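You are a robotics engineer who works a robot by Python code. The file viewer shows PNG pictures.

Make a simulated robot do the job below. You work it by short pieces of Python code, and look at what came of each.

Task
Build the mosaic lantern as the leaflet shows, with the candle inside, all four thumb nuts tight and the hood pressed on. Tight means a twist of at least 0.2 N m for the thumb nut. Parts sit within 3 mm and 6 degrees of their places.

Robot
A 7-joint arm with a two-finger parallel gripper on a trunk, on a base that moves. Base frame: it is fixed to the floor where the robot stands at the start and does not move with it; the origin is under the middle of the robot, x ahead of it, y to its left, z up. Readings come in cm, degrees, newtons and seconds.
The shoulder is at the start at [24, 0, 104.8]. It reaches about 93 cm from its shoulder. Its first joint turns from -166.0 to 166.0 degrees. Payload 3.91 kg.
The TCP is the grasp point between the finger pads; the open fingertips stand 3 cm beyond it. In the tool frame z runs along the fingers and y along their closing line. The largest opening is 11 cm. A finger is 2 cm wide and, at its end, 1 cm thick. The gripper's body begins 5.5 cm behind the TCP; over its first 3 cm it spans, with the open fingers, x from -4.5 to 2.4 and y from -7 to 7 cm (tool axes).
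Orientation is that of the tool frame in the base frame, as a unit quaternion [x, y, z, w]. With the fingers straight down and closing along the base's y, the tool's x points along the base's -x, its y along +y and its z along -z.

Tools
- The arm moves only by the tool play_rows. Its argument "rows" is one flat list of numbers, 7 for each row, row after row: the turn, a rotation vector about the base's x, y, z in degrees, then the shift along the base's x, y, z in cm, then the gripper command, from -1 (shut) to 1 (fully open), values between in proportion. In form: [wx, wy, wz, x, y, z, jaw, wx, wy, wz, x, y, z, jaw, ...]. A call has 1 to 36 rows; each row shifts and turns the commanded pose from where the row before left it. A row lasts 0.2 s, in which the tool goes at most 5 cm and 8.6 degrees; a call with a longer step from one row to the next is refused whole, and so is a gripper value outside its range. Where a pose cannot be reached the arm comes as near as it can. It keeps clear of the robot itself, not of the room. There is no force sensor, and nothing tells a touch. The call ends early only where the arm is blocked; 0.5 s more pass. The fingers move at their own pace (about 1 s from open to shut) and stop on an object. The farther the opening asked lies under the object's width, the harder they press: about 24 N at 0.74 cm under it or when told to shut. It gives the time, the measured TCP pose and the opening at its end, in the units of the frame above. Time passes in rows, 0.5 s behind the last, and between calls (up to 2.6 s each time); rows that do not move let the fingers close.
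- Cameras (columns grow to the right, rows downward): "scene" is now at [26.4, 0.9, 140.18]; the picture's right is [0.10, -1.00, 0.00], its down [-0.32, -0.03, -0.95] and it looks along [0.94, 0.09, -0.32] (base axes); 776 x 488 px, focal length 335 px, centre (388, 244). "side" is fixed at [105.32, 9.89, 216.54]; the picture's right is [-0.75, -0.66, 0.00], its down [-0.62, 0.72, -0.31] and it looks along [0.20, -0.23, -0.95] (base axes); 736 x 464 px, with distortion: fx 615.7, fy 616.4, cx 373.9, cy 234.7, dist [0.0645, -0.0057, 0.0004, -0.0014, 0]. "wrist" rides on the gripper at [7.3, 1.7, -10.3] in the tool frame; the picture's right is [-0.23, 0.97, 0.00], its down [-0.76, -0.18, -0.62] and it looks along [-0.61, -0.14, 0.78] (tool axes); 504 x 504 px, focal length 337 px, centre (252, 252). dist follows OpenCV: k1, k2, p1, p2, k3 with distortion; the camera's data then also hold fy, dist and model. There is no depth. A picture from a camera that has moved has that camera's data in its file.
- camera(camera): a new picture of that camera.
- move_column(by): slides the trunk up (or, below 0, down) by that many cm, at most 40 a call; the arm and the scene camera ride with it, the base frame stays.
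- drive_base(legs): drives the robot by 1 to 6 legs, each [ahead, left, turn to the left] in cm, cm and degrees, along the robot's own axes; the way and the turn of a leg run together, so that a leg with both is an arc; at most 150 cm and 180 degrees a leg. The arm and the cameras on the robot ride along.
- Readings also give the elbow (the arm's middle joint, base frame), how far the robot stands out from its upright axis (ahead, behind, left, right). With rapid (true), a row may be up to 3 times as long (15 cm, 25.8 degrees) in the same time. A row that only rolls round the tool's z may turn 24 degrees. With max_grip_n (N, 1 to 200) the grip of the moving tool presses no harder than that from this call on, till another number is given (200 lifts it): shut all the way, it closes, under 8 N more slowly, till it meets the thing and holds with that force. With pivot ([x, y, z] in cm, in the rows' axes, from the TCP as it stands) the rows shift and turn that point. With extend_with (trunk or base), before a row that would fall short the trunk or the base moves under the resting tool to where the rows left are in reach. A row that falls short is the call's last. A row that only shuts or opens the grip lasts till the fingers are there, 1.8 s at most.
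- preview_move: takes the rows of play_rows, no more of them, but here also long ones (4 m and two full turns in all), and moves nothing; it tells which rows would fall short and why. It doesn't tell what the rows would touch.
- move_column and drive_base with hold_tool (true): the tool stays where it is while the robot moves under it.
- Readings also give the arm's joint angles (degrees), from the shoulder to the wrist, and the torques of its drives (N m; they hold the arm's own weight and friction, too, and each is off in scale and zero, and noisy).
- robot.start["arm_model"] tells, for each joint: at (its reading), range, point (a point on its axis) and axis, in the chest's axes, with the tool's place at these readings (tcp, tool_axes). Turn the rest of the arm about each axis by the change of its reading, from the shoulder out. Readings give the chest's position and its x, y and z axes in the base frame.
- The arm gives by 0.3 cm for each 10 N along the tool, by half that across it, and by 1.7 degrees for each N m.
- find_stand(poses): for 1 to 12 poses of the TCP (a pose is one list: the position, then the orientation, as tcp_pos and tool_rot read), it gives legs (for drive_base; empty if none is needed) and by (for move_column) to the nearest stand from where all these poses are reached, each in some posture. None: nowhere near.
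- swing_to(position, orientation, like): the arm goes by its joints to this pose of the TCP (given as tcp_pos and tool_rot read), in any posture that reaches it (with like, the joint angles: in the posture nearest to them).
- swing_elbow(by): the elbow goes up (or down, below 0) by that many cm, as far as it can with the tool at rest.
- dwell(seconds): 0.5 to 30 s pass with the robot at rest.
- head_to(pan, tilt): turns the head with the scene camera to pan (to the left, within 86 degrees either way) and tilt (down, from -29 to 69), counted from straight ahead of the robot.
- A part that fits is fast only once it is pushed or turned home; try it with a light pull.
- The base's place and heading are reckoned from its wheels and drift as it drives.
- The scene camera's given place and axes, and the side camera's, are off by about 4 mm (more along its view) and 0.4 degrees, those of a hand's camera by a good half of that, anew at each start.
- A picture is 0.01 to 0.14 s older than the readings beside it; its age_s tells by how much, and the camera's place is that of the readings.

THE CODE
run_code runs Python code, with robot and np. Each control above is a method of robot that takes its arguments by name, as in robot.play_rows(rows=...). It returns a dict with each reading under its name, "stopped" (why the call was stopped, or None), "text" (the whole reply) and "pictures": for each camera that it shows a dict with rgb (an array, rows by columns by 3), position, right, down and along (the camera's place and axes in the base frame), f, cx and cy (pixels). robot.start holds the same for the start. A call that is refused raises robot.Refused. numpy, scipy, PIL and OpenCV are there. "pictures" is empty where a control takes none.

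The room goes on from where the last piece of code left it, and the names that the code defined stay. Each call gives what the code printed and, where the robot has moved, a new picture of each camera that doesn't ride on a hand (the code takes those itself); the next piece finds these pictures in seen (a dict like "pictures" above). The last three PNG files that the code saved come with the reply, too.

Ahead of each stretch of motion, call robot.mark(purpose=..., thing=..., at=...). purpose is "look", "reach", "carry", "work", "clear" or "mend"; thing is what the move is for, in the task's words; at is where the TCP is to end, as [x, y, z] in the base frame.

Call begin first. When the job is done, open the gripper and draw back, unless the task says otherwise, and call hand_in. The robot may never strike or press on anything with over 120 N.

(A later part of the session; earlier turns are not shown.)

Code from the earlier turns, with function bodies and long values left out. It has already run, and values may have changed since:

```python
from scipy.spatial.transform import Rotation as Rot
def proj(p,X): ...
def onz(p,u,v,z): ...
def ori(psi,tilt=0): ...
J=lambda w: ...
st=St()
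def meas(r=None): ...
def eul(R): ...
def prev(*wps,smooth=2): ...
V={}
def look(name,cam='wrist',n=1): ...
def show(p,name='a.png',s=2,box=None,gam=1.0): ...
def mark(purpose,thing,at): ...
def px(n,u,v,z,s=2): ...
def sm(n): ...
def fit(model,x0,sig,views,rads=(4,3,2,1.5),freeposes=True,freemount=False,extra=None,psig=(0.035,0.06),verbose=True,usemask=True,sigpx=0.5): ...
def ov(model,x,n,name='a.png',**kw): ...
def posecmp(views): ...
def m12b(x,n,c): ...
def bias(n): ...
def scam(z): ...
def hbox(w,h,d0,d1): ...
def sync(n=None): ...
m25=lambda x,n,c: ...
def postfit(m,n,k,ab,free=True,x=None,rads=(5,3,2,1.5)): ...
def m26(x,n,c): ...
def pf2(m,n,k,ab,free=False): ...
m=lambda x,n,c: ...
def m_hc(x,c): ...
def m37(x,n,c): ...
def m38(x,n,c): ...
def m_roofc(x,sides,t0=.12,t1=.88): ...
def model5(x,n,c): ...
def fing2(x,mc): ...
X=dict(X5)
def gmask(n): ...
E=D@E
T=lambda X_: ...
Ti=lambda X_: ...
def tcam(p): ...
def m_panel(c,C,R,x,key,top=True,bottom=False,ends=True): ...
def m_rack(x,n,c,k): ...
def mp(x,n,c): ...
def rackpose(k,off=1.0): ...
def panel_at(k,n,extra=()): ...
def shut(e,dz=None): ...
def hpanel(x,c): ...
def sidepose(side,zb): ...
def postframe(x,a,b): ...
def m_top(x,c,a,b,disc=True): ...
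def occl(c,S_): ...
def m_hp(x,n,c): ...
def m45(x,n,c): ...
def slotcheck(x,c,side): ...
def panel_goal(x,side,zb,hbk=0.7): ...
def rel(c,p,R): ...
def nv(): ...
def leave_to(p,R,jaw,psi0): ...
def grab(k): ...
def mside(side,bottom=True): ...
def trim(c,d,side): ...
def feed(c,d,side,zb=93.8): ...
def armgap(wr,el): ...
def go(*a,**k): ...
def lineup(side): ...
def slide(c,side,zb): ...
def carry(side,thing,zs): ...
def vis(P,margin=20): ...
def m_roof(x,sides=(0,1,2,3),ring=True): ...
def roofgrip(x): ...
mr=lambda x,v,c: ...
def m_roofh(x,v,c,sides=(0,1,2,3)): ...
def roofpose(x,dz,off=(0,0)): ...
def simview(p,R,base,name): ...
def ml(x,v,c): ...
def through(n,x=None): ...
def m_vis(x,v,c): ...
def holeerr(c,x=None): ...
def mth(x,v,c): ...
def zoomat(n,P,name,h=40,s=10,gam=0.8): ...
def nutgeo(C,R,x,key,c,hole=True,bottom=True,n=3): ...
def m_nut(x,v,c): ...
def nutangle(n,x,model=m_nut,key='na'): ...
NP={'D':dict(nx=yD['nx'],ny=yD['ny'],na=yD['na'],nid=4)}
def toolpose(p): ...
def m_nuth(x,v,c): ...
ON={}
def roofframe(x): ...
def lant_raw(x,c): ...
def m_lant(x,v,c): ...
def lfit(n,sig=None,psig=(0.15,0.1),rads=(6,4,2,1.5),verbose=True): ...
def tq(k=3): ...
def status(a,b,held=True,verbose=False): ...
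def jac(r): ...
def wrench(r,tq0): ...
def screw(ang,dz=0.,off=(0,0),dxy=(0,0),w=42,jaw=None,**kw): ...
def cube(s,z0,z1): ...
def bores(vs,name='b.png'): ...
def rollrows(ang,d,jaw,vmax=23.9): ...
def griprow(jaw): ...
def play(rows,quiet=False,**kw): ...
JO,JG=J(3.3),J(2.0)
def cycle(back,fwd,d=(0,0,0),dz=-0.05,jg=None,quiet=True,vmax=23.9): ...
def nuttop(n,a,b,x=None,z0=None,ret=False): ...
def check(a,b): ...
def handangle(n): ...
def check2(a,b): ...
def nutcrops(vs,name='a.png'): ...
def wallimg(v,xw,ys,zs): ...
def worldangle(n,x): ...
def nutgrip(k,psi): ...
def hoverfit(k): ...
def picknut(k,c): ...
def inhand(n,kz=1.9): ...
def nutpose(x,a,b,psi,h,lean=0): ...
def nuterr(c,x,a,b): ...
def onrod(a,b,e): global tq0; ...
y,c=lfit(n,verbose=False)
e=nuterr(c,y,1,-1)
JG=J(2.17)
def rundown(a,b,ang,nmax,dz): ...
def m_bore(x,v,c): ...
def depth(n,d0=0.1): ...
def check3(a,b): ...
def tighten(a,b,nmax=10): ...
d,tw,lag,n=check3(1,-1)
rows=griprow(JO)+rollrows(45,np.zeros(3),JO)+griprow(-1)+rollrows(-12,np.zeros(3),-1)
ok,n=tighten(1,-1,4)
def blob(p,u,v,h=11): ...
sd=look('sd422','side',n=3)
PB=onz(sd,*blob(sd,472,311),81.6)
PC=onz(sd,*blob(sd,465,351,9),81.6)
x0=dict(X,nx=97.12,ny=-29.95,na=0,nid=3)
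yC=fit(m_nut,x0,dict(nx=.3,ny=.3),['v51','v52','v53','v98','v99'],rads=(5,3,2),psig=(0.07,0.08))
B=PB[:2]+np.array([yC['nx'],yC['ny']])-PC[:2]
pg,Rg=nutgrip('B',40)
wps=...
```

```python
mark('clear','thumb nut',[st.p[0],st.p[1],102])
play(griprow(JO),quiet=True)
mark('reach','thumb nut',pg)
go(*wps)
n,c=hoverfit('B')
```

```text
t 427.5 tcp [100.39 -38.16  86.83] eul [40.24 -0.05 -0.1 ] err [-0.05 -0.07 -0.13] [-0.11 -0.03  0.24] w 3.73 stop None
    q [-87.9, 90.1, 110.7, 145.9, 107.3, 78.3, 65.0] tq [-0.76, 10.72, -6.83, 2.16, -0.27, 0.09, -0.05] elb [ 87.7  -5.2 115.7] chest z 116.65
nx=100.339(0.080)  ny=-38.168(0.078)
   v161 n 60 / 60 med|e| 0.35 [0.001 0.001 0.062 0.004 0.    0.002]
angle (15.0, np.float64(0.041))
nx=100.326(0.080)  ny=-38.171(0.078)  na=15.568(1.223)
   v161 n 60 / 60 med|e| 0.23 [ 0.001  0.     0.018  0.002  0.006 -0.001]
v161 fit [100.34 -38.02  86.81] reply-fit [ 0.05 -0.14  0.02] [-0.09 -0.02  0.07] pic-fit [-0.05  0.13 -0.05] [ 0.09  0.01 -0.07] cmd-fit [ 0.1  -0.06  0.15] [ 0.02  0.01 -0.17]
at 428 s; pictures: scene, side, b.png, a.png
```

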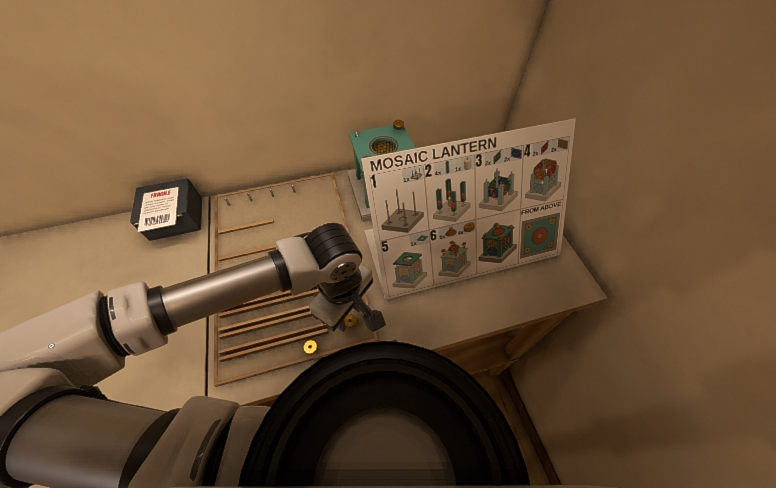

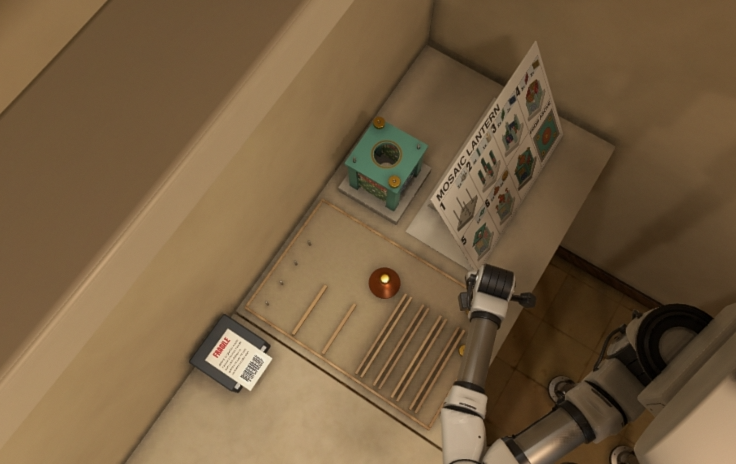

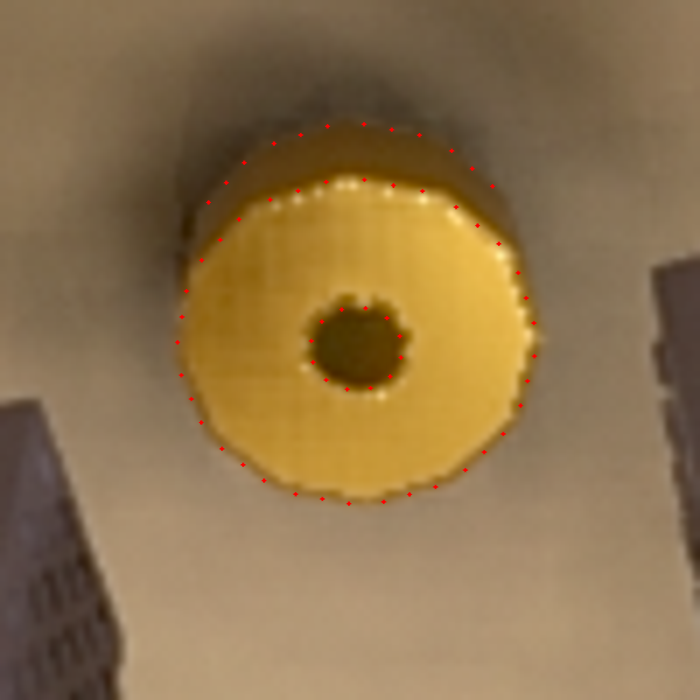

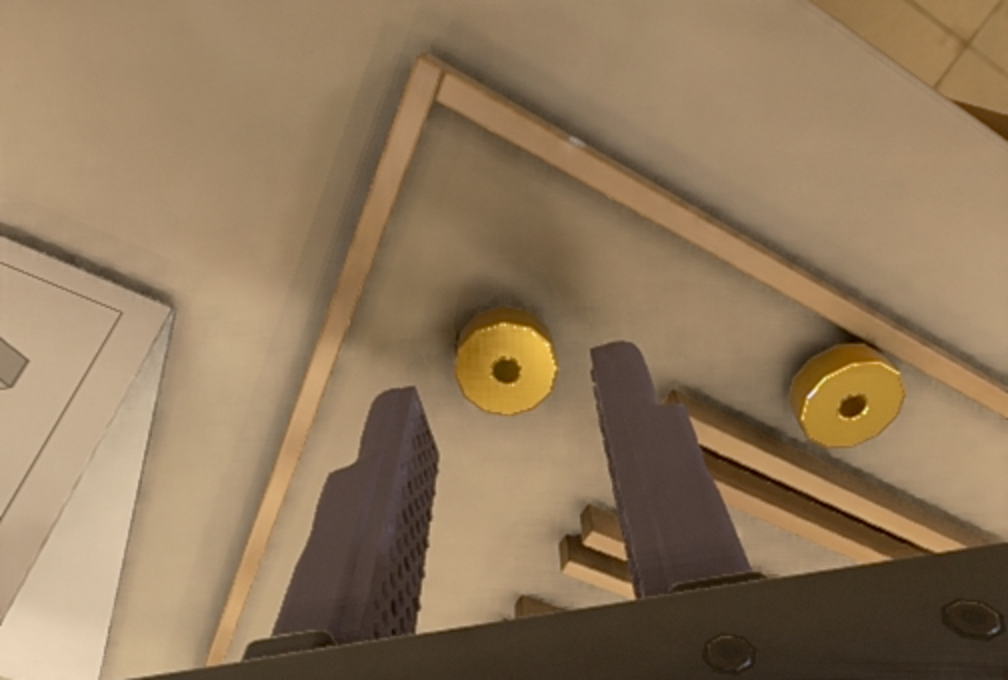

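```python
def picknut(k,c,psi,jo=3.3):
    q=NP[k];Rg=ori(psi);pg=np.array([q['nx'],q['ny'],83.76])-Rg@[0.11,0,0]
    off=st.p-c['t'];off=off-c['R']@[0.11,0,0]+Rg@[0.11,0,0]
    go(dict(p=pg+off,R=Rg,jaw=J(jo),v=5),quiet=True)
    go(dict(jaw=J(2.55),hold=0.3),dict(jaw=-1,hold=0.2),dict(hold=0.3),smooth=1)
    n=nv();return n,inhand(n)
n,k=picknut('B',c,68);X.update(k);show(V[n],'b.png',5,(180,140,340,280),0.7)
assert 2.2<st.r['grip_width']<2.45 and abs(k['kx']-0.11)<0.2
p,R=nutpose(X,1,1,122,0.5,0.3);p=p+[0.1,-0.08,0.03];print(p)
mark('carry','thumb nut',p-[0,0,1.4])
wps=[dict(p=st.p+[0.3,0,2.5],v=8),dict(p=[106,-35,94],v=18),dict(p=[116,-32.5,101.5],R=ori(80),v=18),dict(p=[130,-42,102.8],R=ori(108),v=20),dict(p=p+[-1.2,0.8,1.3],R=R,v=14),dict(p=p+[0,0,0.6],v=3),dict(p=p,v=2)]
prev(*wps);go(*wps)
n=nv();y,c=lfit(n,dict(bx=.1,by=.1,byaw=.3,ox=.03,oy=.03,oa=.15),psig=(0.08,0.08));posecmp([n]);e=nuterr(c,y,1,1);print('nut err',e,inhand(n));ov(m_lant,y,n,'a.png',s=2.5)
```

```text
t 430.7 tcp [100.59 -38.15  83.72] eul [68.38 -0.25  0.05] err [ 0.08  0.02 -0.19] [-0.21  0.14  0.38] w 2.32 stop None
    q [-89.0, 83.0, 114.7, 143.3, 114.0, 81.3, 38.8] tq [-0.63, 10.66, -6.28, 3.4, -0.16, 0.06, -0.16] elb [ 87.   -5.3 111. ] chest z 117.03
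kx=0.195(0.020)  ky=0.015(0.009)  kz=1.857(0.032)  kc=-12.281(1.574)
   v162 n 45 / 60 med|e| 0.38 
[138.301 -48.961 100.515]
21 every row is in reach
t 435.3 tcp [138.36 -48.98 100.31] eul [122.13   0.1   -0.21] err [ 0.06 -0.02 -0.21] [0.19 0.18 0.13] w 2.32 stop None
    q [-37.3, 95.8, 92.8, 62.7, 83.9, 90.2, 17.5] tq [-0.43, 20.26, -8.02, -0.84, -0.15, 0.06, -0.13] elb [108.4 -28.2 120.4] chest z 117.03
bx=133.459(0.064)  by=-54.139(0.065)  byaw=1.366(0.167)  ox=-0.060(0.019)  oy=0.073(0.027)  oa=-0.069(0.132)
   v163 n 58 / 112 med|e| 0.38 [-0.025 -0.014  0.032  0.043 -0.046 -0.011]
v163 fit [138.22 -48.78 100.32] reply-fit [ 0.14 -0.2  -0.01] [-0.03  0.09  0.06] pic-fit [-0.09  0.23 -0.06] [-0.06  0.   -0.04] cmd-fit [ 0.08 -0.18  0.2 ] [-0.22 -0.08 -0.07]
kx=0.137(0.020)  ky=0.007(0.008)  kz=1.915(0.032)  kc=-12.286(1.715)
   v163 n 46 / 60 med|e| 0.30 
nut err [-0.012  0.083  0.329] {'kx': np.float64(0.1374299382904262), 'ky': np.float64(0.006913046515755313), 'kz': np.float64(1.9147128990732292), 'kc': np.float64(-12.285866095026996)}
Traceback (most recent call last):
  File "code130", line 13, in <module>
    n=nv();y,c=lfit(n,dict(bx=.1,by=.1,byaw=.3,ox=.03,oy=.03,oa=.15),psig=(0.08,0.08));posecmp([n]);e=nuterr(c,y,1,1);print('nut err',e,inhand(n));ov(m_lant,y,n,'a.png',s=2.5)
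                                                                                                                                                   ~~^^^^^^^^^^^^^^^^^^^^^^^^^^
  File "code15", line 82, in ov
    c,(q,nn,ok)=fit.last[n];overlay(n,c,model(x,n,c),name,ok=ok,**kw)
                            ~~~~~~~^^^^^^^^^^^^^^^^^^^^^^^^^^^^^^^^^^
  File "code15", line 79, in overlay
    if abs(u).max()<5000: cv2.circle(im,(int(u[0]*16-8),int(u[1]*16-8)),26,(255,0,0) if ok is None or ok[i] else (0,0,255),-1,cv2.LINE_AA,4)
                                                                                                      ~~^^^
IndexError: index 60 is out of bounds for axis 0 with size 60
at 435 s; pictures: scene, side, b.png
```

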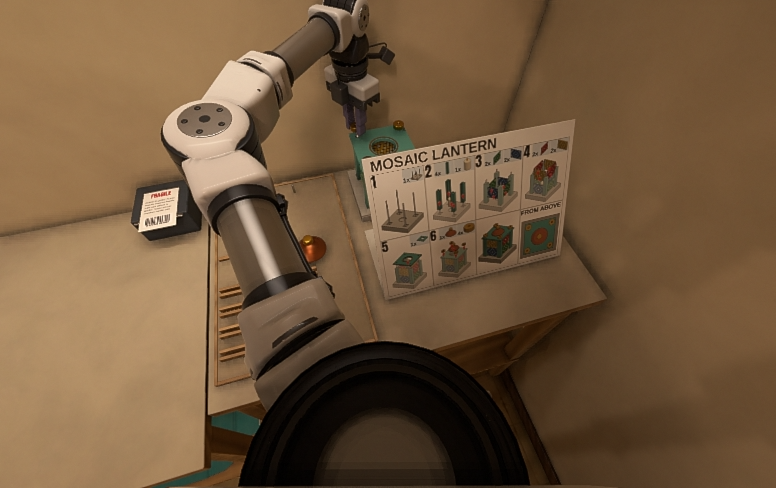

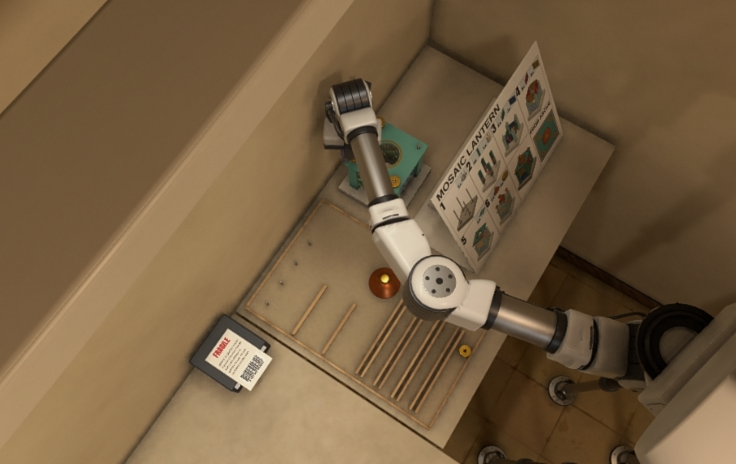

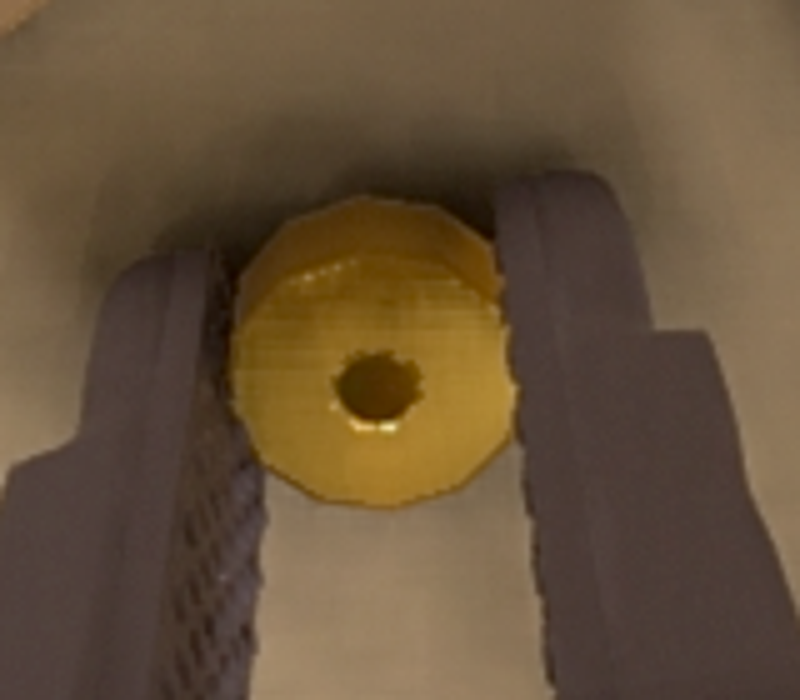

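```python
def inhand(n,kz=1.9):
    out=[]
    for a in(-7.5,7.5):
        k=fit(m_nuth,dict(X,kx=0.11,ky=0,kz=kz,kc=a),dict(kx=.3,ky=.2,kz=0.04,kc=2),[n],rads=(6,4,2,1.5),freeposes=False,verbose=False)
        c,(q,nn,ok)=fit.last[n];e=((proj(c,m_nuth(k,n,c)[:,0])-q)*nn).sum(1)[ok];out.append((np.minimum(np.abs(e),0.7).mean(),{q_:round(float(k[q_]),3) for q_ in('kx','ky','kz','kc')}))
    print(out);return min(out,key=lambda t:t[0])[1]
inhand('v162');k=inhand(n);X.update(k)
y,c=lfit(n,dict(bx=.1,by=.1,byaw=.3,ox=.03,oy=.03,oa=.15),psig=(0.08,0.08));posecmp([n]);e=nuterr(c,y,1,1);print('nut err',e);ov(m_lant,y,n,'a.png',s=2.5)
```

```text
[(np.float64(0.38214814656257984), {'kx': 0.189, 'ky': 0.013, 'kz': 1.867, 'kc': -7.891}), (np.float64(0.3532003048513283), {'kx': 0.202, 'ky': 0.014, 'kz': 1.844, 'kc': 7.485})]
[(np.float64(0.37898439202802386), {'kx': 0.132, 'ky': 0.013, 'kz': 1.92, 'kc': -7.609}), (np.float64(0.3571355133950517), {'kx': 0.126, 'ky': 0.004, 'kz': 1.928, 'kc': 7.844})]
bx=133.459(0.064)  by=-54.139(0.065)  byaw=1.366(0.167)  ox=-0.060(0.019)  oy=0.073(0.027)  oa=-0.069(0.132)
   v163 n 58 / 112 med|e| 0.38 [-0.025 -0.014  0.032  0.043 -0.046 -0.011]
v163 fit [138.22 -48.78 100.32] reply-fit [ 0.14 -0.2  -0.01] [-0.03  0.09  0.06] pic-fit [-0.09  0.23 -0.06] [-0.06  0.   -0.04] cmd-fit [ 0.08 -0.18  0.2 ] [-0.22 -0.08 -0.07]
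nut err [-0.04   0.147  0.258]
at 435 s; pictures: a.png
```

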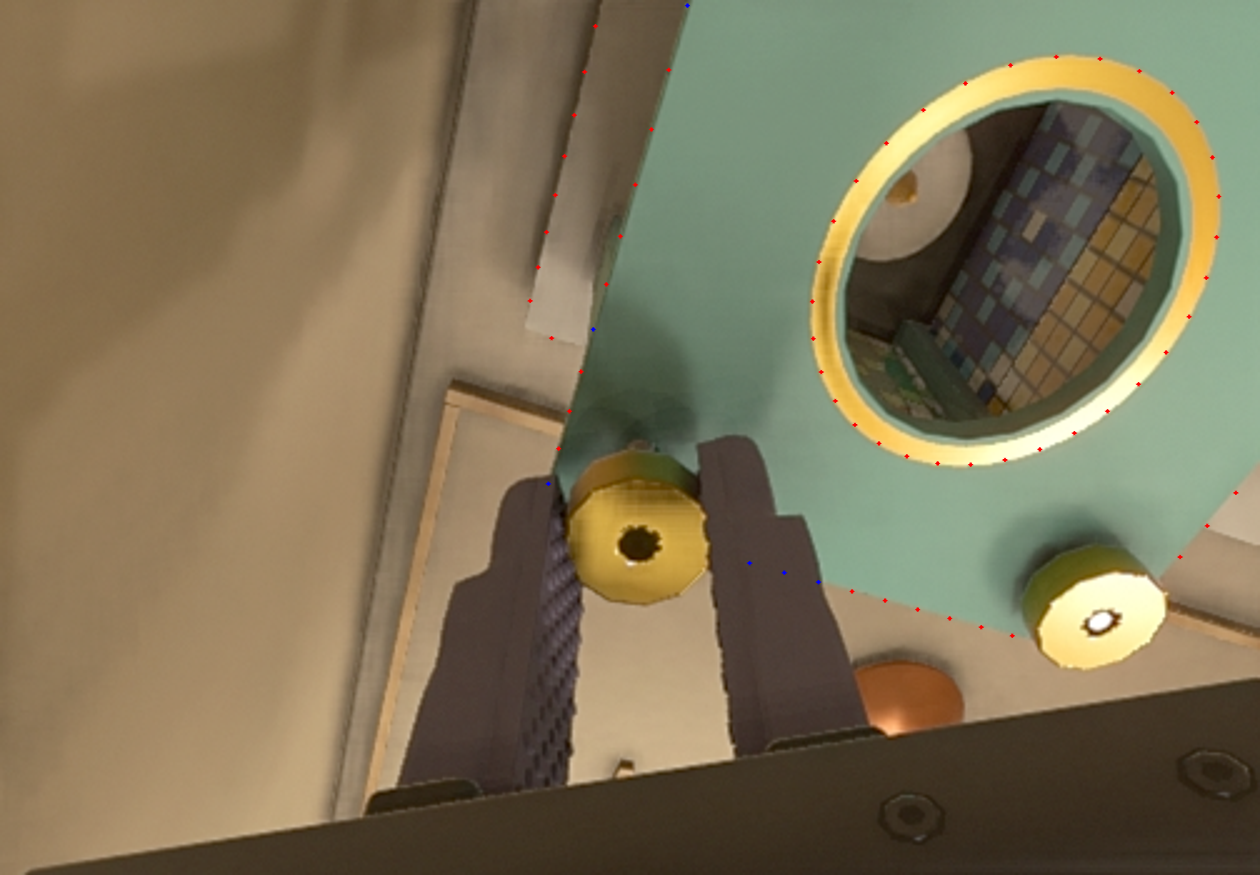

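```python
X.update({k_:y[k_] for k_ in('bx','by','byaw','ox','oy','oa')});X.update(kx=0.155,kz=1.89)
tq0=np.array(st.r['joint torques']);tq0[6]=-0.17
go(dict(p=st.p+[0.02,-0.19,-0.1],v=0.6),smooth=1,quiet=True)
n=nv();y,c=lfit(n,verbose=False);e=nuterr(c,y,1,1);print(n,'nut-tip',e.round(2),'cmd-fit',(st.p-c['t']).round(2))
if np.hypot(e[0],e[1])<0.085:
    go(dict(p=st.p-[0.5*e[0],0.5*e[1],e[2]+0.4],v=1.5),quiet=True)
    n=nv();y,c=lfit(n,verbose=False);e=nuterr(c,y,1,1);F=wrench(st.r,tq0)[0];print(n,'nut-tip',e.round(2),'F',F,'cmd-fit',(st.p-c['t']).round(2))
show(V[n],'a.png',5,(180,140,340,280),0.7)
```

```text
v164 nut-tip [ 0.03 -0.13  0.18] cmd-fit [ 0.04 -0.12  0.21]
at 436 s; pictures: scene, side, a.png
```

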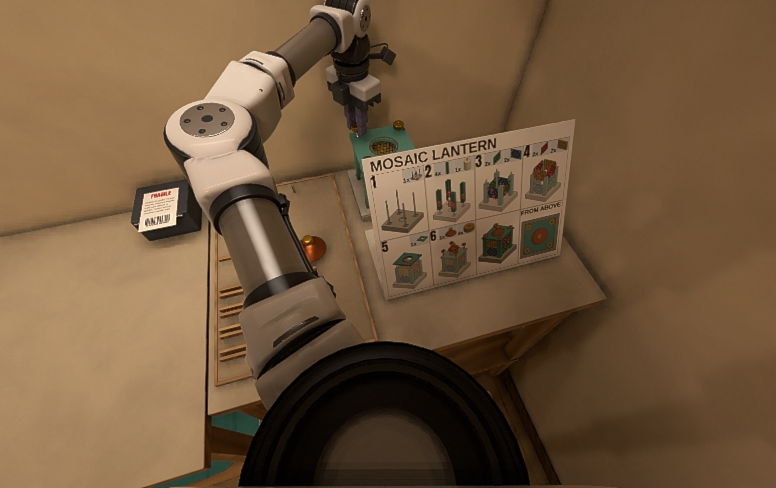

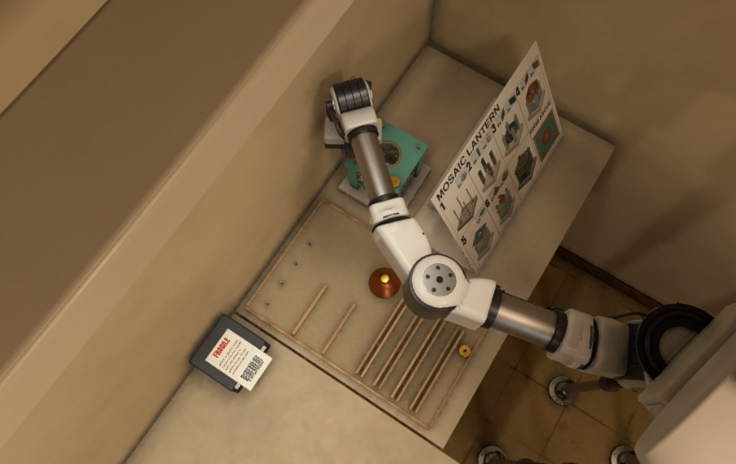

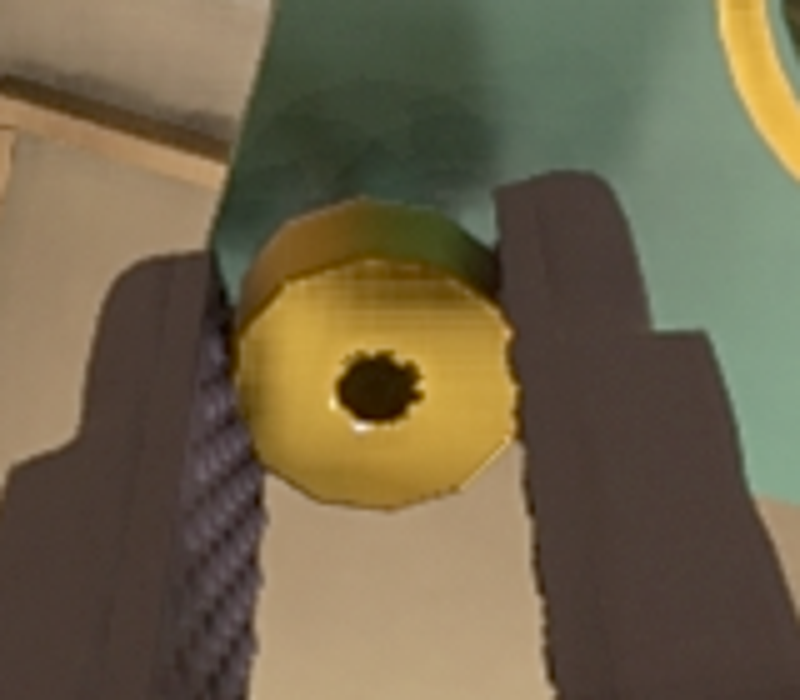

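```python
p1=st.p+[-0.02,0.12,0]
go(dict(p=p1,v=0.6),dict(p=p1-[0,0,0.58],v=1.2),quiet=True)
n=nv();y,c=lfit(n,verbose=False);e=nuterr(c,y,1,1);F=wrench(st.r,tq0)[0];print(n,'nut-tip',e.round(2),'F',F,'cmd-fit',(st.p-c['t']).round(2))
if e[2]<-0.15:
    mark('work','thumb nut',st.p-[0,0,1.0])
    go(dict(p=st.p+[-F[0]*0.012,-F[1]*0.012,-(0.92+e[2]+0.33)],v=1.5),quiet=True)
    n=nv();y,c=lfit(n,verbose=False);e=nuterr(c,y,1,1);F=wrench(st.r,tq0)[0];print(n,'nut-tip',e.round(2),'F',F,'cmd-fit',(st.p-c['t']).round(2),nuttop(n,1,1),st.r['joint angles'])
show(V[n],'a.png',5,(180,140,340,280),0.7)
```

```text
v165 nut-tip [-0.05 -0.03 -0.34] F [-0.78 -0.32  1.12  0.05 -0.02  0.02] cmd-fit [ 0.1  -0.1   0.16]
v166 nut-tip [ 0.02 -0.02 -0.94] F [-1.06 -0.4  -7.57  0.16 -0.07  0.03] cmd-fit [ 0.05 -0.1  -0.15] (np.float64(97.10663263028017), np.float64(97.34620241161328), np.float64(0.0009583062992719524), array([ 0.125, -0.   ,  1.969])) [-37.2, 94.8, 93.4, 62.7, 84.5, 89.1, 17.4]
at 439 s; pictures: scene, side, a.png
```

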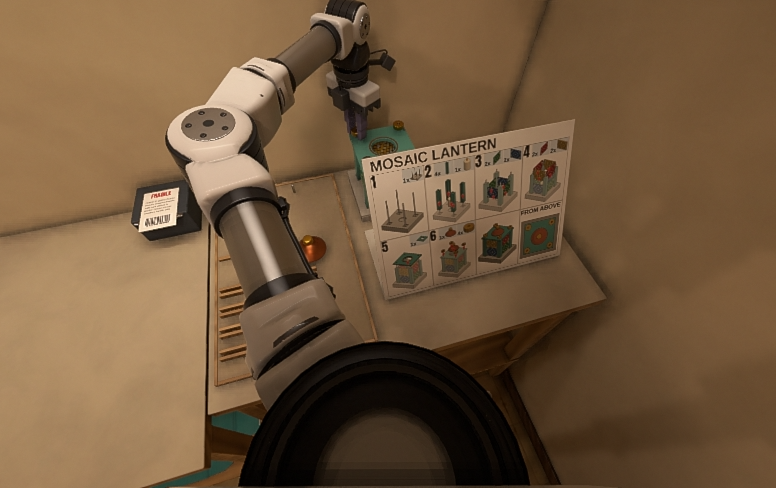

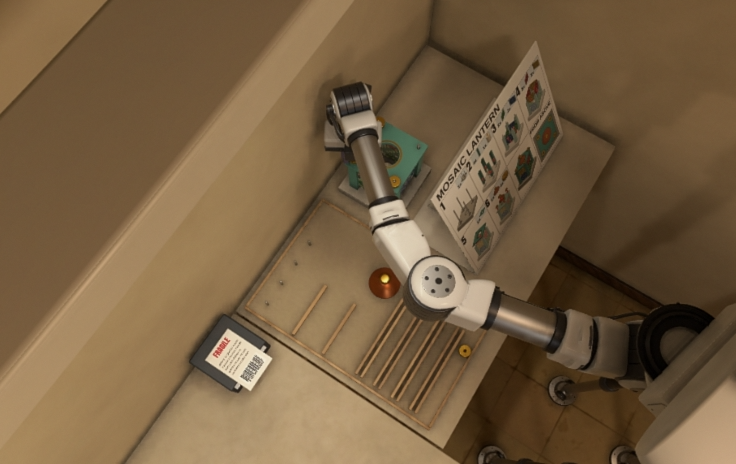

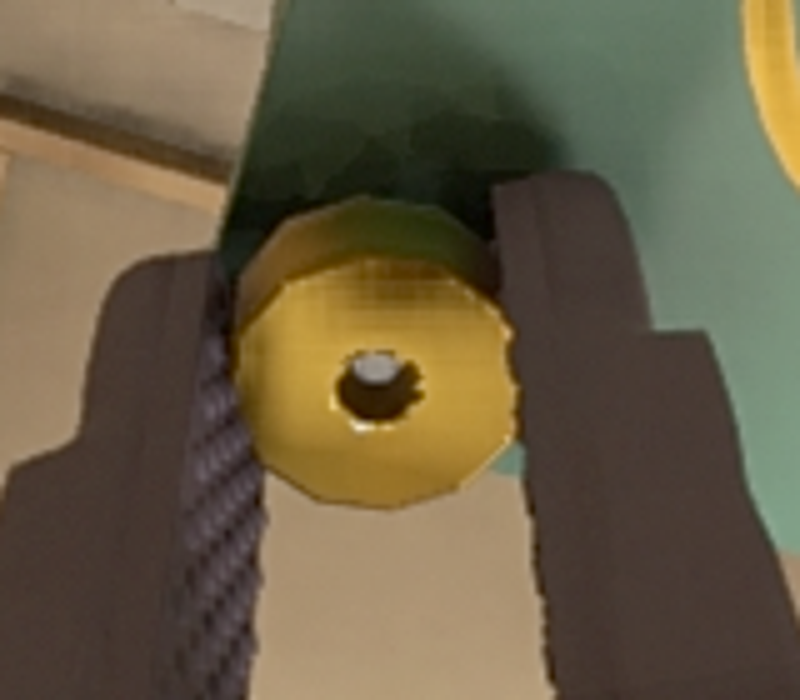

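```python
play(rollrows(-150,np.array([0.01,0,0]),-1,vmax=14),quiet=True);top,t7,n,c=check(1,1)
def cycles(k,ang,dz,d0=(0,0,0)):
    rows=[]
    for i in range(k):
        rows+=griprow(JO)+rollrows(ang,np.array([0,0,dz])+(np.array(d0) if i==0 else 0),JO)+griprow(JG)+rollrows(-ang,np.array([0,0,-dz]),JG)
    assert len(rows)<=36;play(rows,quiet=True)
cycles(2,135,0.04);top,t7,n,c=check(1,1);print(depth(n,0.3),st.p)
show(V[n],'a.png',2,(0,0,504,340),0.7)
```

```text
v167 top 97.22 in hand [0.17 0.02 1.87] tool z 99.10 reply-fit [-0.    0.05  0.07] dpsi -0.01 w 2.32 t7 -0.08 j7 166.9 F [-1.21 -1.56 -2.52]
v168 top 97.10 in hand [0.11 0.01 1.69] tool z 98.79 reply-fit [-0.05  0.21  0.  ] dpsi -0.06 w 2.36 t7 -0.14 j7 167.2 F [-0.57 -0.36  0.34]
0.324 [138.321 -49.027  98.925]
at 451 s; pictures: scene, side, a.png
```

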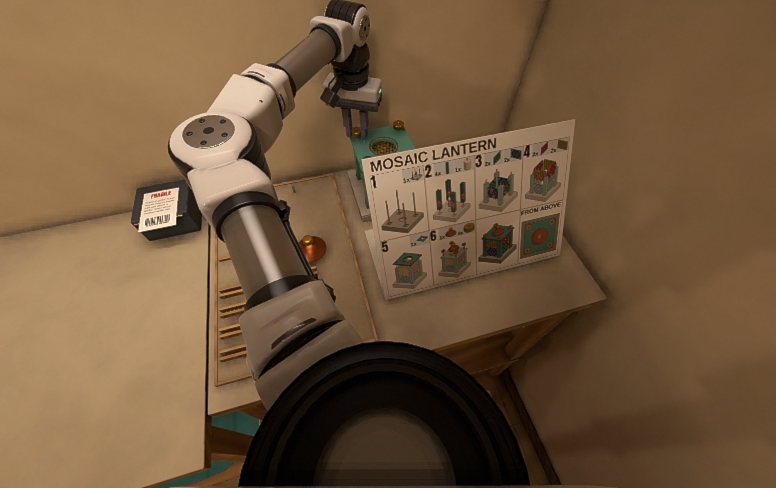

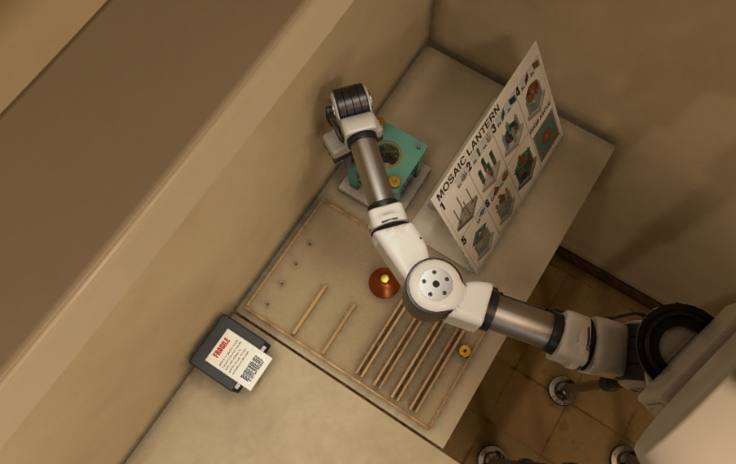

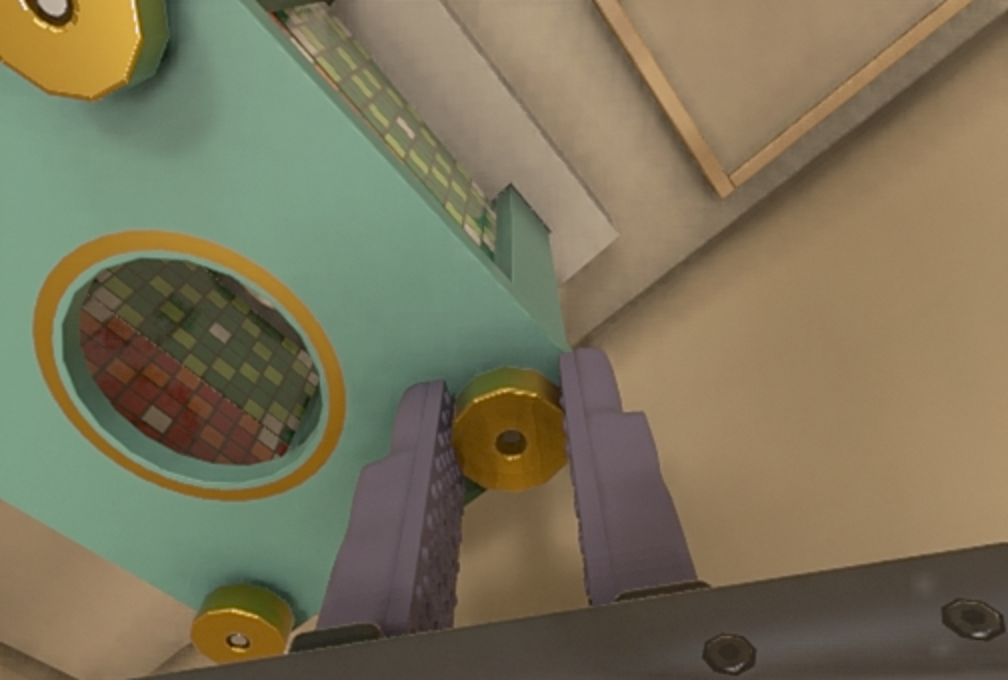

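```python
d=0.324
for i in range(3):
    cycles(2,135,0.04);top,t7,n,c=check(1,1);d=depth(n,d-0.075);print(d)
    if d<0.125: break
show(V[n],'a.png',5,(180,140,340,280),0.7)
```

```text
v169 top 96.99 in hand [0.12 0.01 1.82] tool z 98.81 reply-fit [-0.05  0.19  0.01] dpsi 0.01 w 2.36 t7 -0.23 j7 167.0 F [-3.22  1.25 -0.21]
0.241
v170 top 96.95 in hand [0.16 0.01 1.91] tool z 98.87 reply-fit [-0.04  0.1   0.12] dpsi -0.02 w 2.36 t7 -0.22 j7 167.2 F [-3.59  0.44 -1.9 ]
0.165
v171 top 96.84 in hand [0.14 0.   2.  ] tool z 98.84 reply-fit [-0.02  0.08  0.13] dpsi -0.04 w 2.36 t7 -0.23 j7 167.1 F [-0.79  0.25  0.41]
0.078
at 479 s; pictures: scene, side, a.png
```

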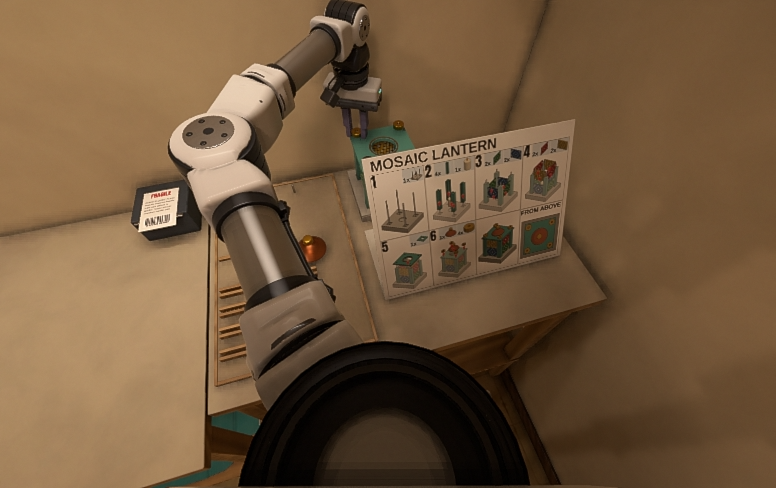

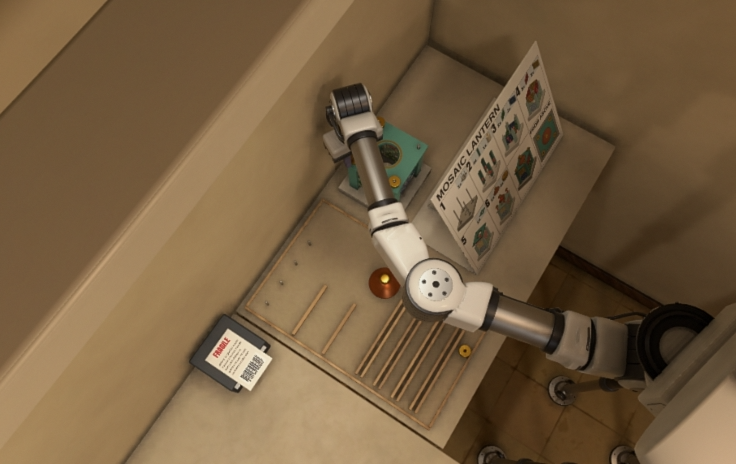

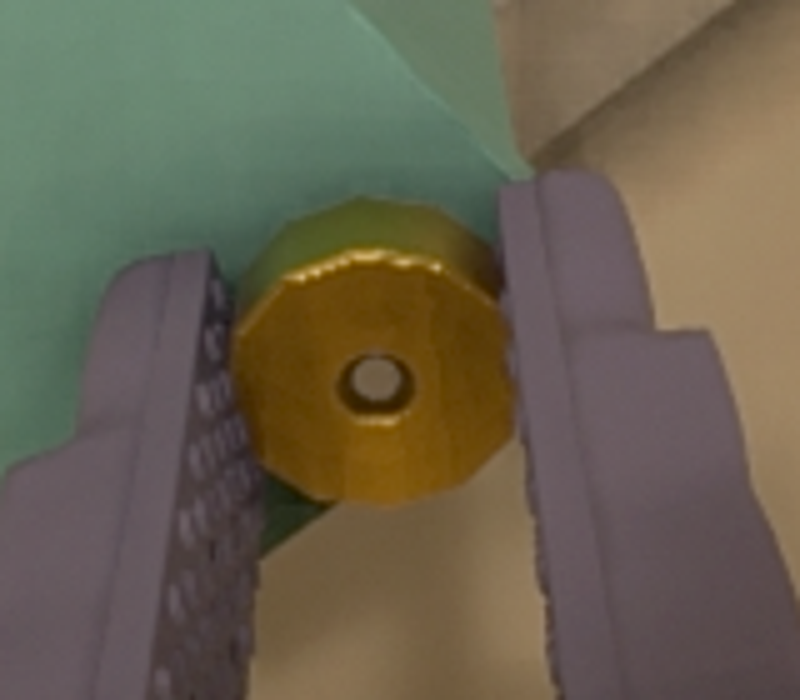

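```python
def tighten(a,b,nmax=10):
    for i in range(nmax):
        d,tw,lag,n=check3(a,b)
        if tw>0.34 and lag>0.65: return True,n
        if st.r['joint angles'][6]>161: return False,n
        step=5 if tw>0.29 else 8 if tw>0.2 else 13 if tw>0.1 else float(np.clip((d-0.036)*3600,16,40))
        step=min(step,168.5-st.r['joint angles'][6])
        play(rollrows(-step,np.zeros(3),-1,vmax=10),quiet=True)
    return False,n
cycles(1,135,0.04);d,tw,lag,n=check3(1,1)
first=float(np.clip((d-0.036)*3600,12,60));back=135 if first>30 else 90
play(griprow(JO)+rollrows(back,np.array([0,0,-0.05]),JO)+griprow(-1)+rollrows(-first,np.zeros(3),-1,vmax=10),quiet=True)
ok,n=tighten(1,1);print(ok);show(V[n],'a.png',2,(0,0,504,340),0.7)
```

```text
v172 depth 0.052 lag 0.38 lantern turn -0.01 reply-fit [-0.05  0.1   0.11] w 2.36 twist -0.01 j7 167.1
v173 depth 0.054 lag 0.28 lantern turn 0.00 reply-fit [ 0.   -0.08  0.1 ] w 2.32 twist 0.04 j7 89.7
v174 depth 0.029 lag 0.73 lantern turn -0.11 reply-fit [-0.07 -0.01  0.17] w 2.32 twist 0.22 j7 129.0
v175 depth 0.04 lag 0.66 lantern turn -0.15 reply-fit [-0.06  0.01  0.16] w 2.33 twist 0.30 j7 137.1
v176 depth 0.033 lag 0.38 lantern turn -0.04 reply-fit [-0.05  0.02  0.15] w 2.36 twist 0.18 j7 142.4
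v177 depth 0.036 lag 0.77 lantern turn -0.04 reply-fit [-0.05  0.04  0.14] w 2.48 twist 0.22 j7 155.4
v178 depth 0.031 lag 0.35 lantern turn -0.06 reply-fit [-0.04  0.05  0.13] w 2.48 twist 0.14 j7 163.7
False
at 492 s; pictures: scene, side, a.png
```

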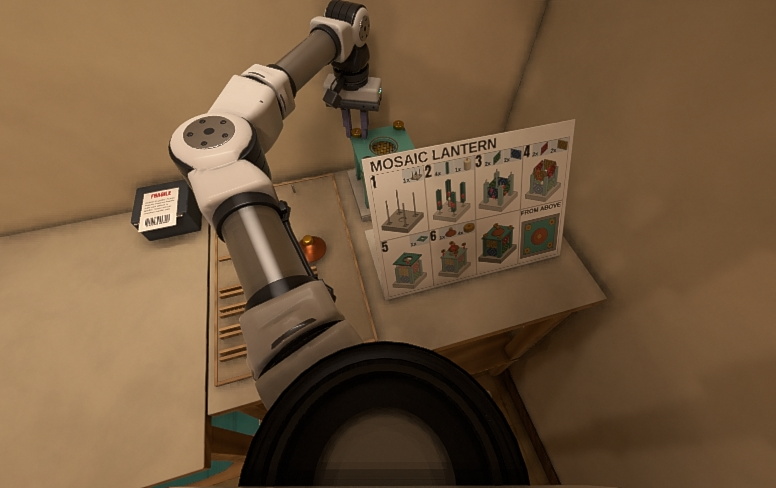

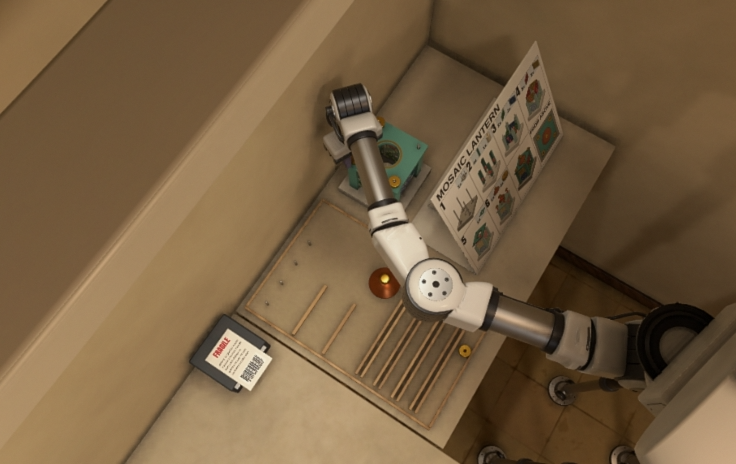

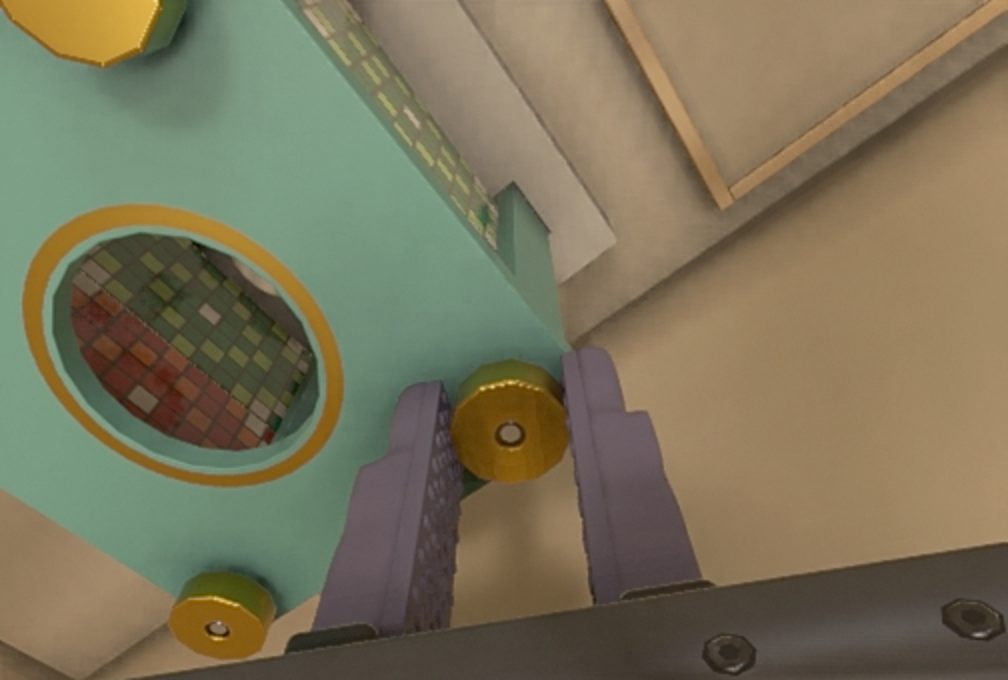

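```python
play(griprow(JO)+rollrows(73,np.array([0.02,0.0,-0.14]),JO)+griprow(-1)+rollrows(-5,np.zeros(3),-1),quiet=True)
ns=[]
for i in range(3):
    d,tw,lag,n=check3(1,1);ns.append(n);print(wrench(st.r,tq0)[0],handangle(n))
    if (tw>0.33 and lag>0.7) or st.r['grip_width']>2.37 or i==2: break
    play(rollrows(-3.5,np.zeros(3),-1),quiet=True)
nutcrops(ns)
```

```text
v179 depth 0.04 lag 0.89 lantern turn -0.04 reply-fit [ 0.04 -0.11  0.06] w 2.33 twist 0.24 j7 95.0
[-0.29  0.61 -2.5  -0.06 -0.08 -0.24] (-8.0, np.float64(0.086))
v180 depth 0.048 lag 1.21 lantern turn 0.01 reply-fit [ 0.04 -0.09  0.05] w 2.37 twist 0.45 j7 98.4
[ 1.45 -1.03 -2.14  0.05 -0.04 -0.45] (-6.1, np.float64(0.075))
at 496 s; pictures: scene, side, a.png
```

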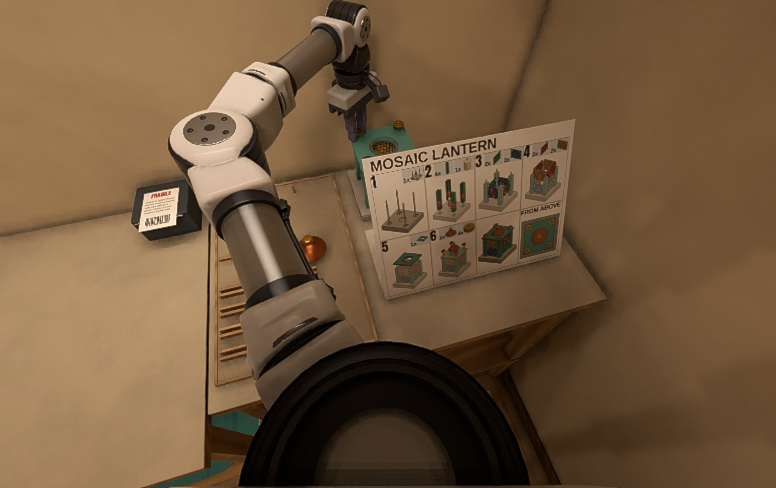

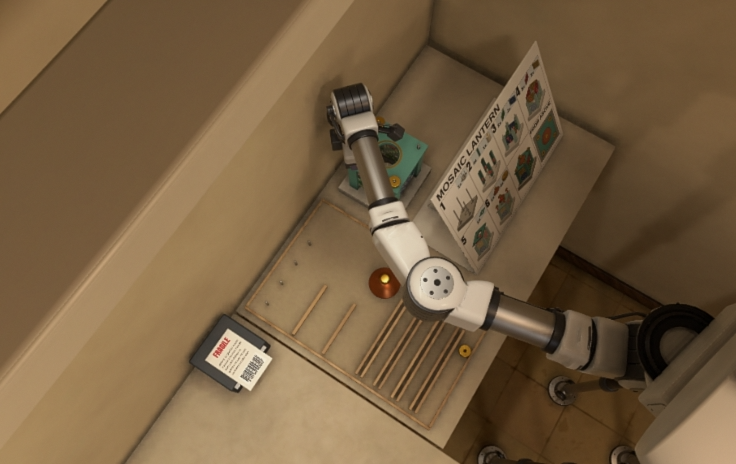

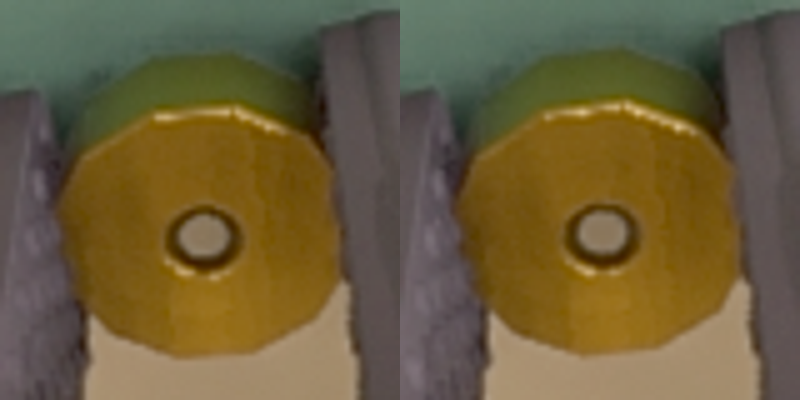

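```python
ON[(1,1)]=96.80
yC=fit(m_nut,dict(X,**NP['C']),dict(nx=.3,ny=.3),['v52','v53','v98','v99','v161'],rads=(5,3,2),psig=(0.07,0.08));NP['C'].update(nx=yC['nx'],ny=yC['ny'])
print('rail face',px('v161',672,392,81.8),px('v161',990,540,81.8),'rim inner',px('v161',440,100,81.2),px('v161',1000,410,81.2), 'rim outer',px('v161',445,70,81.2))
Rg=ori(186);pg=np.array([yC['nx'],yC['ny'],83.76])-Rg@[0.11,0,0]
lean=lambda a:Rot.from_rotvec(np.radians(a)*np.array([-0.37,0.93,0])).as_matrix()
j0=st.jaw;st.jaw=JO
wps=[dict(p=[st.p[0],st.p[1],102],v=10),dict(p=[128,-38,102.5],R=ori(75),v=18),dict(p=[112,-30,97],R=ori(135),v=20),dict(p=[101.5,-29.8,90],R=lean(4)@Rg,jaw=J(3.7),v=16),dict(p=pg+[0.2,0,3.6],R=lean(4)@Rg,v=10),dict(p=pg+[0,0,2.6],R=lean(3)@Rg,v=3)]
prev(*wps);prev(*wps,dict(p=pg,R=Rg,v=4));st.jaw=j0
print(robot.find_stand(poses=[list(Ti(pg))+list(Rot.from_matrix(E.T@Rg).as_quat()),list(Ti(pg+[0,0,4]))+list(Rot.from_matrix(E.T@Rg).as_quat())])['text'])
```

```text
nx=97.172(0.032)  ny=-29.811(0.033)
   v52 n 60 / 60 med|e| 0.31 [-0.04   0.011  0.01   0.008  0.012 -0.003]
   v53 n 60 / 60 med|e| 0.26 [-0.043  0.015  0.001  0.008  0.01  -0.004]
   v98 n 56 / 60 med|e| 0.27 [ 0.046 -0.136  0.056 -0.026 -0.01   0.008]
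   v99 n 52 / 60 med|e| 0.14 [ 0.005  0.049  0.002  0.    -0.004 -0.004]
   v161 n 60 / 60 med|e| 0.26 [ 0.033  0.061 -0.019 -0.004 -0.005 -0.012]
rail face [ 98.932 -34.172  81.8  ] [ 98.686 -22.805  81.8  ] rim inner [ 95.844 -41.965  81.2  ] [ 95.599 -25.76   81.2  ] rim outer [ 95.33  -42.083  81.2  ]
26 every row is in reach
29 every row is in reach
legs: [[0.0, -7.5, 0.0]]
by: 0.0
at 496 s; pictures: scene, side
```

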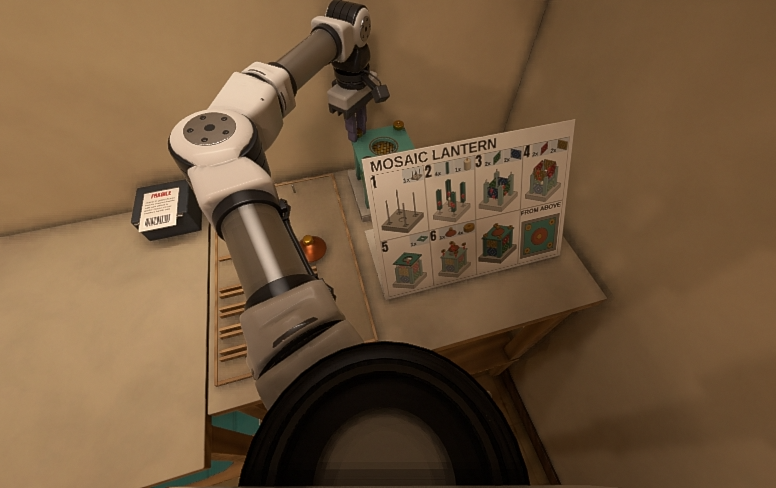

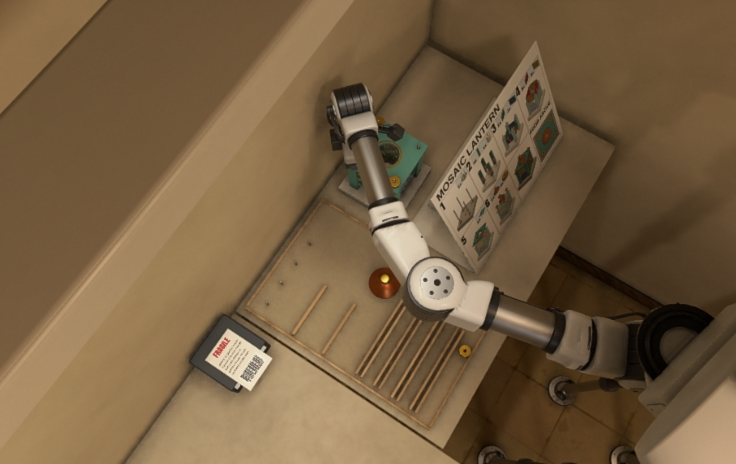

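```python
mark('clear','thumb nut',[st.p[0],st.p[1],102])
play(griprow(JO),quiet=True)
Rg=ori(183);pg=np.array([yC['nx'],yC['ny'],83.76])-Rg@[0.11,0,0]
mark('reach','thumb nut',pg)
wps=[dict(p=[st.p[0],st.p[1],102],v=10),dict(p=[128,-38,102.5],R=ori(75),v=18),dict(p=[112,-30,97],R=ori(135),v=20),dict(p=[101.5,-29.8,90],R=lean(4)@Rg,jaw=J(3.7),v=16),dict(p=pg+[0.2,0,3.6],R=lean(4)@Rg,v=10),dict(p=pg+[0.1,0,2.6],R=lean(3)@Rg,v=3)]
go(*wps)
n,c=hoverfit('C')
```

```text
t 502.5 tcp [ 97.17 -29.79  86.44] eul [-176.81    2.96    0.87] err [0.01 0.02 0.08] [0.09 0.12 0.21] w 3.72 stop None
    q [-107.3, 90.8, 112.6, 146.1, 105.6, 77.8, -58.5] tq [-0.85, 11.57, -6.17, 2.67, -0.26, 0.06, -0.11] elb [ 75.9  -2.5 115.8] chest z 117.01
nx=97.116(0.081)  ny=-29.826(0.078)
   v181 n 57 / 60 med|e| 0.26 [ 0.004  0.001  0.113  0.003  0.006 -0.002]
angle (-0.9, np.float64(0.036))
nx=97.111(0.081)  ny=-29.827(0.078)  na=-0.431(1.258)
   v181 n 56 / 60 med|e| 0.25 [ 0.     0.     0.113  0.004  0.007 -0.001]
v181 fit [ 96.99 -29.77  86.51] reply-fit [ 0.19 -0.02 -0.07] [ 0.01 -0.05  0.02] pic-fit [-0.19  0.02 -0.16] [-0.01  0.04 -0.01] cmd-fit [ 0.17 -0.05 -0.15] [-0.08 -0.18 -0.19]
at 503 s; pictures: scene, side, b.png, a.png
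```

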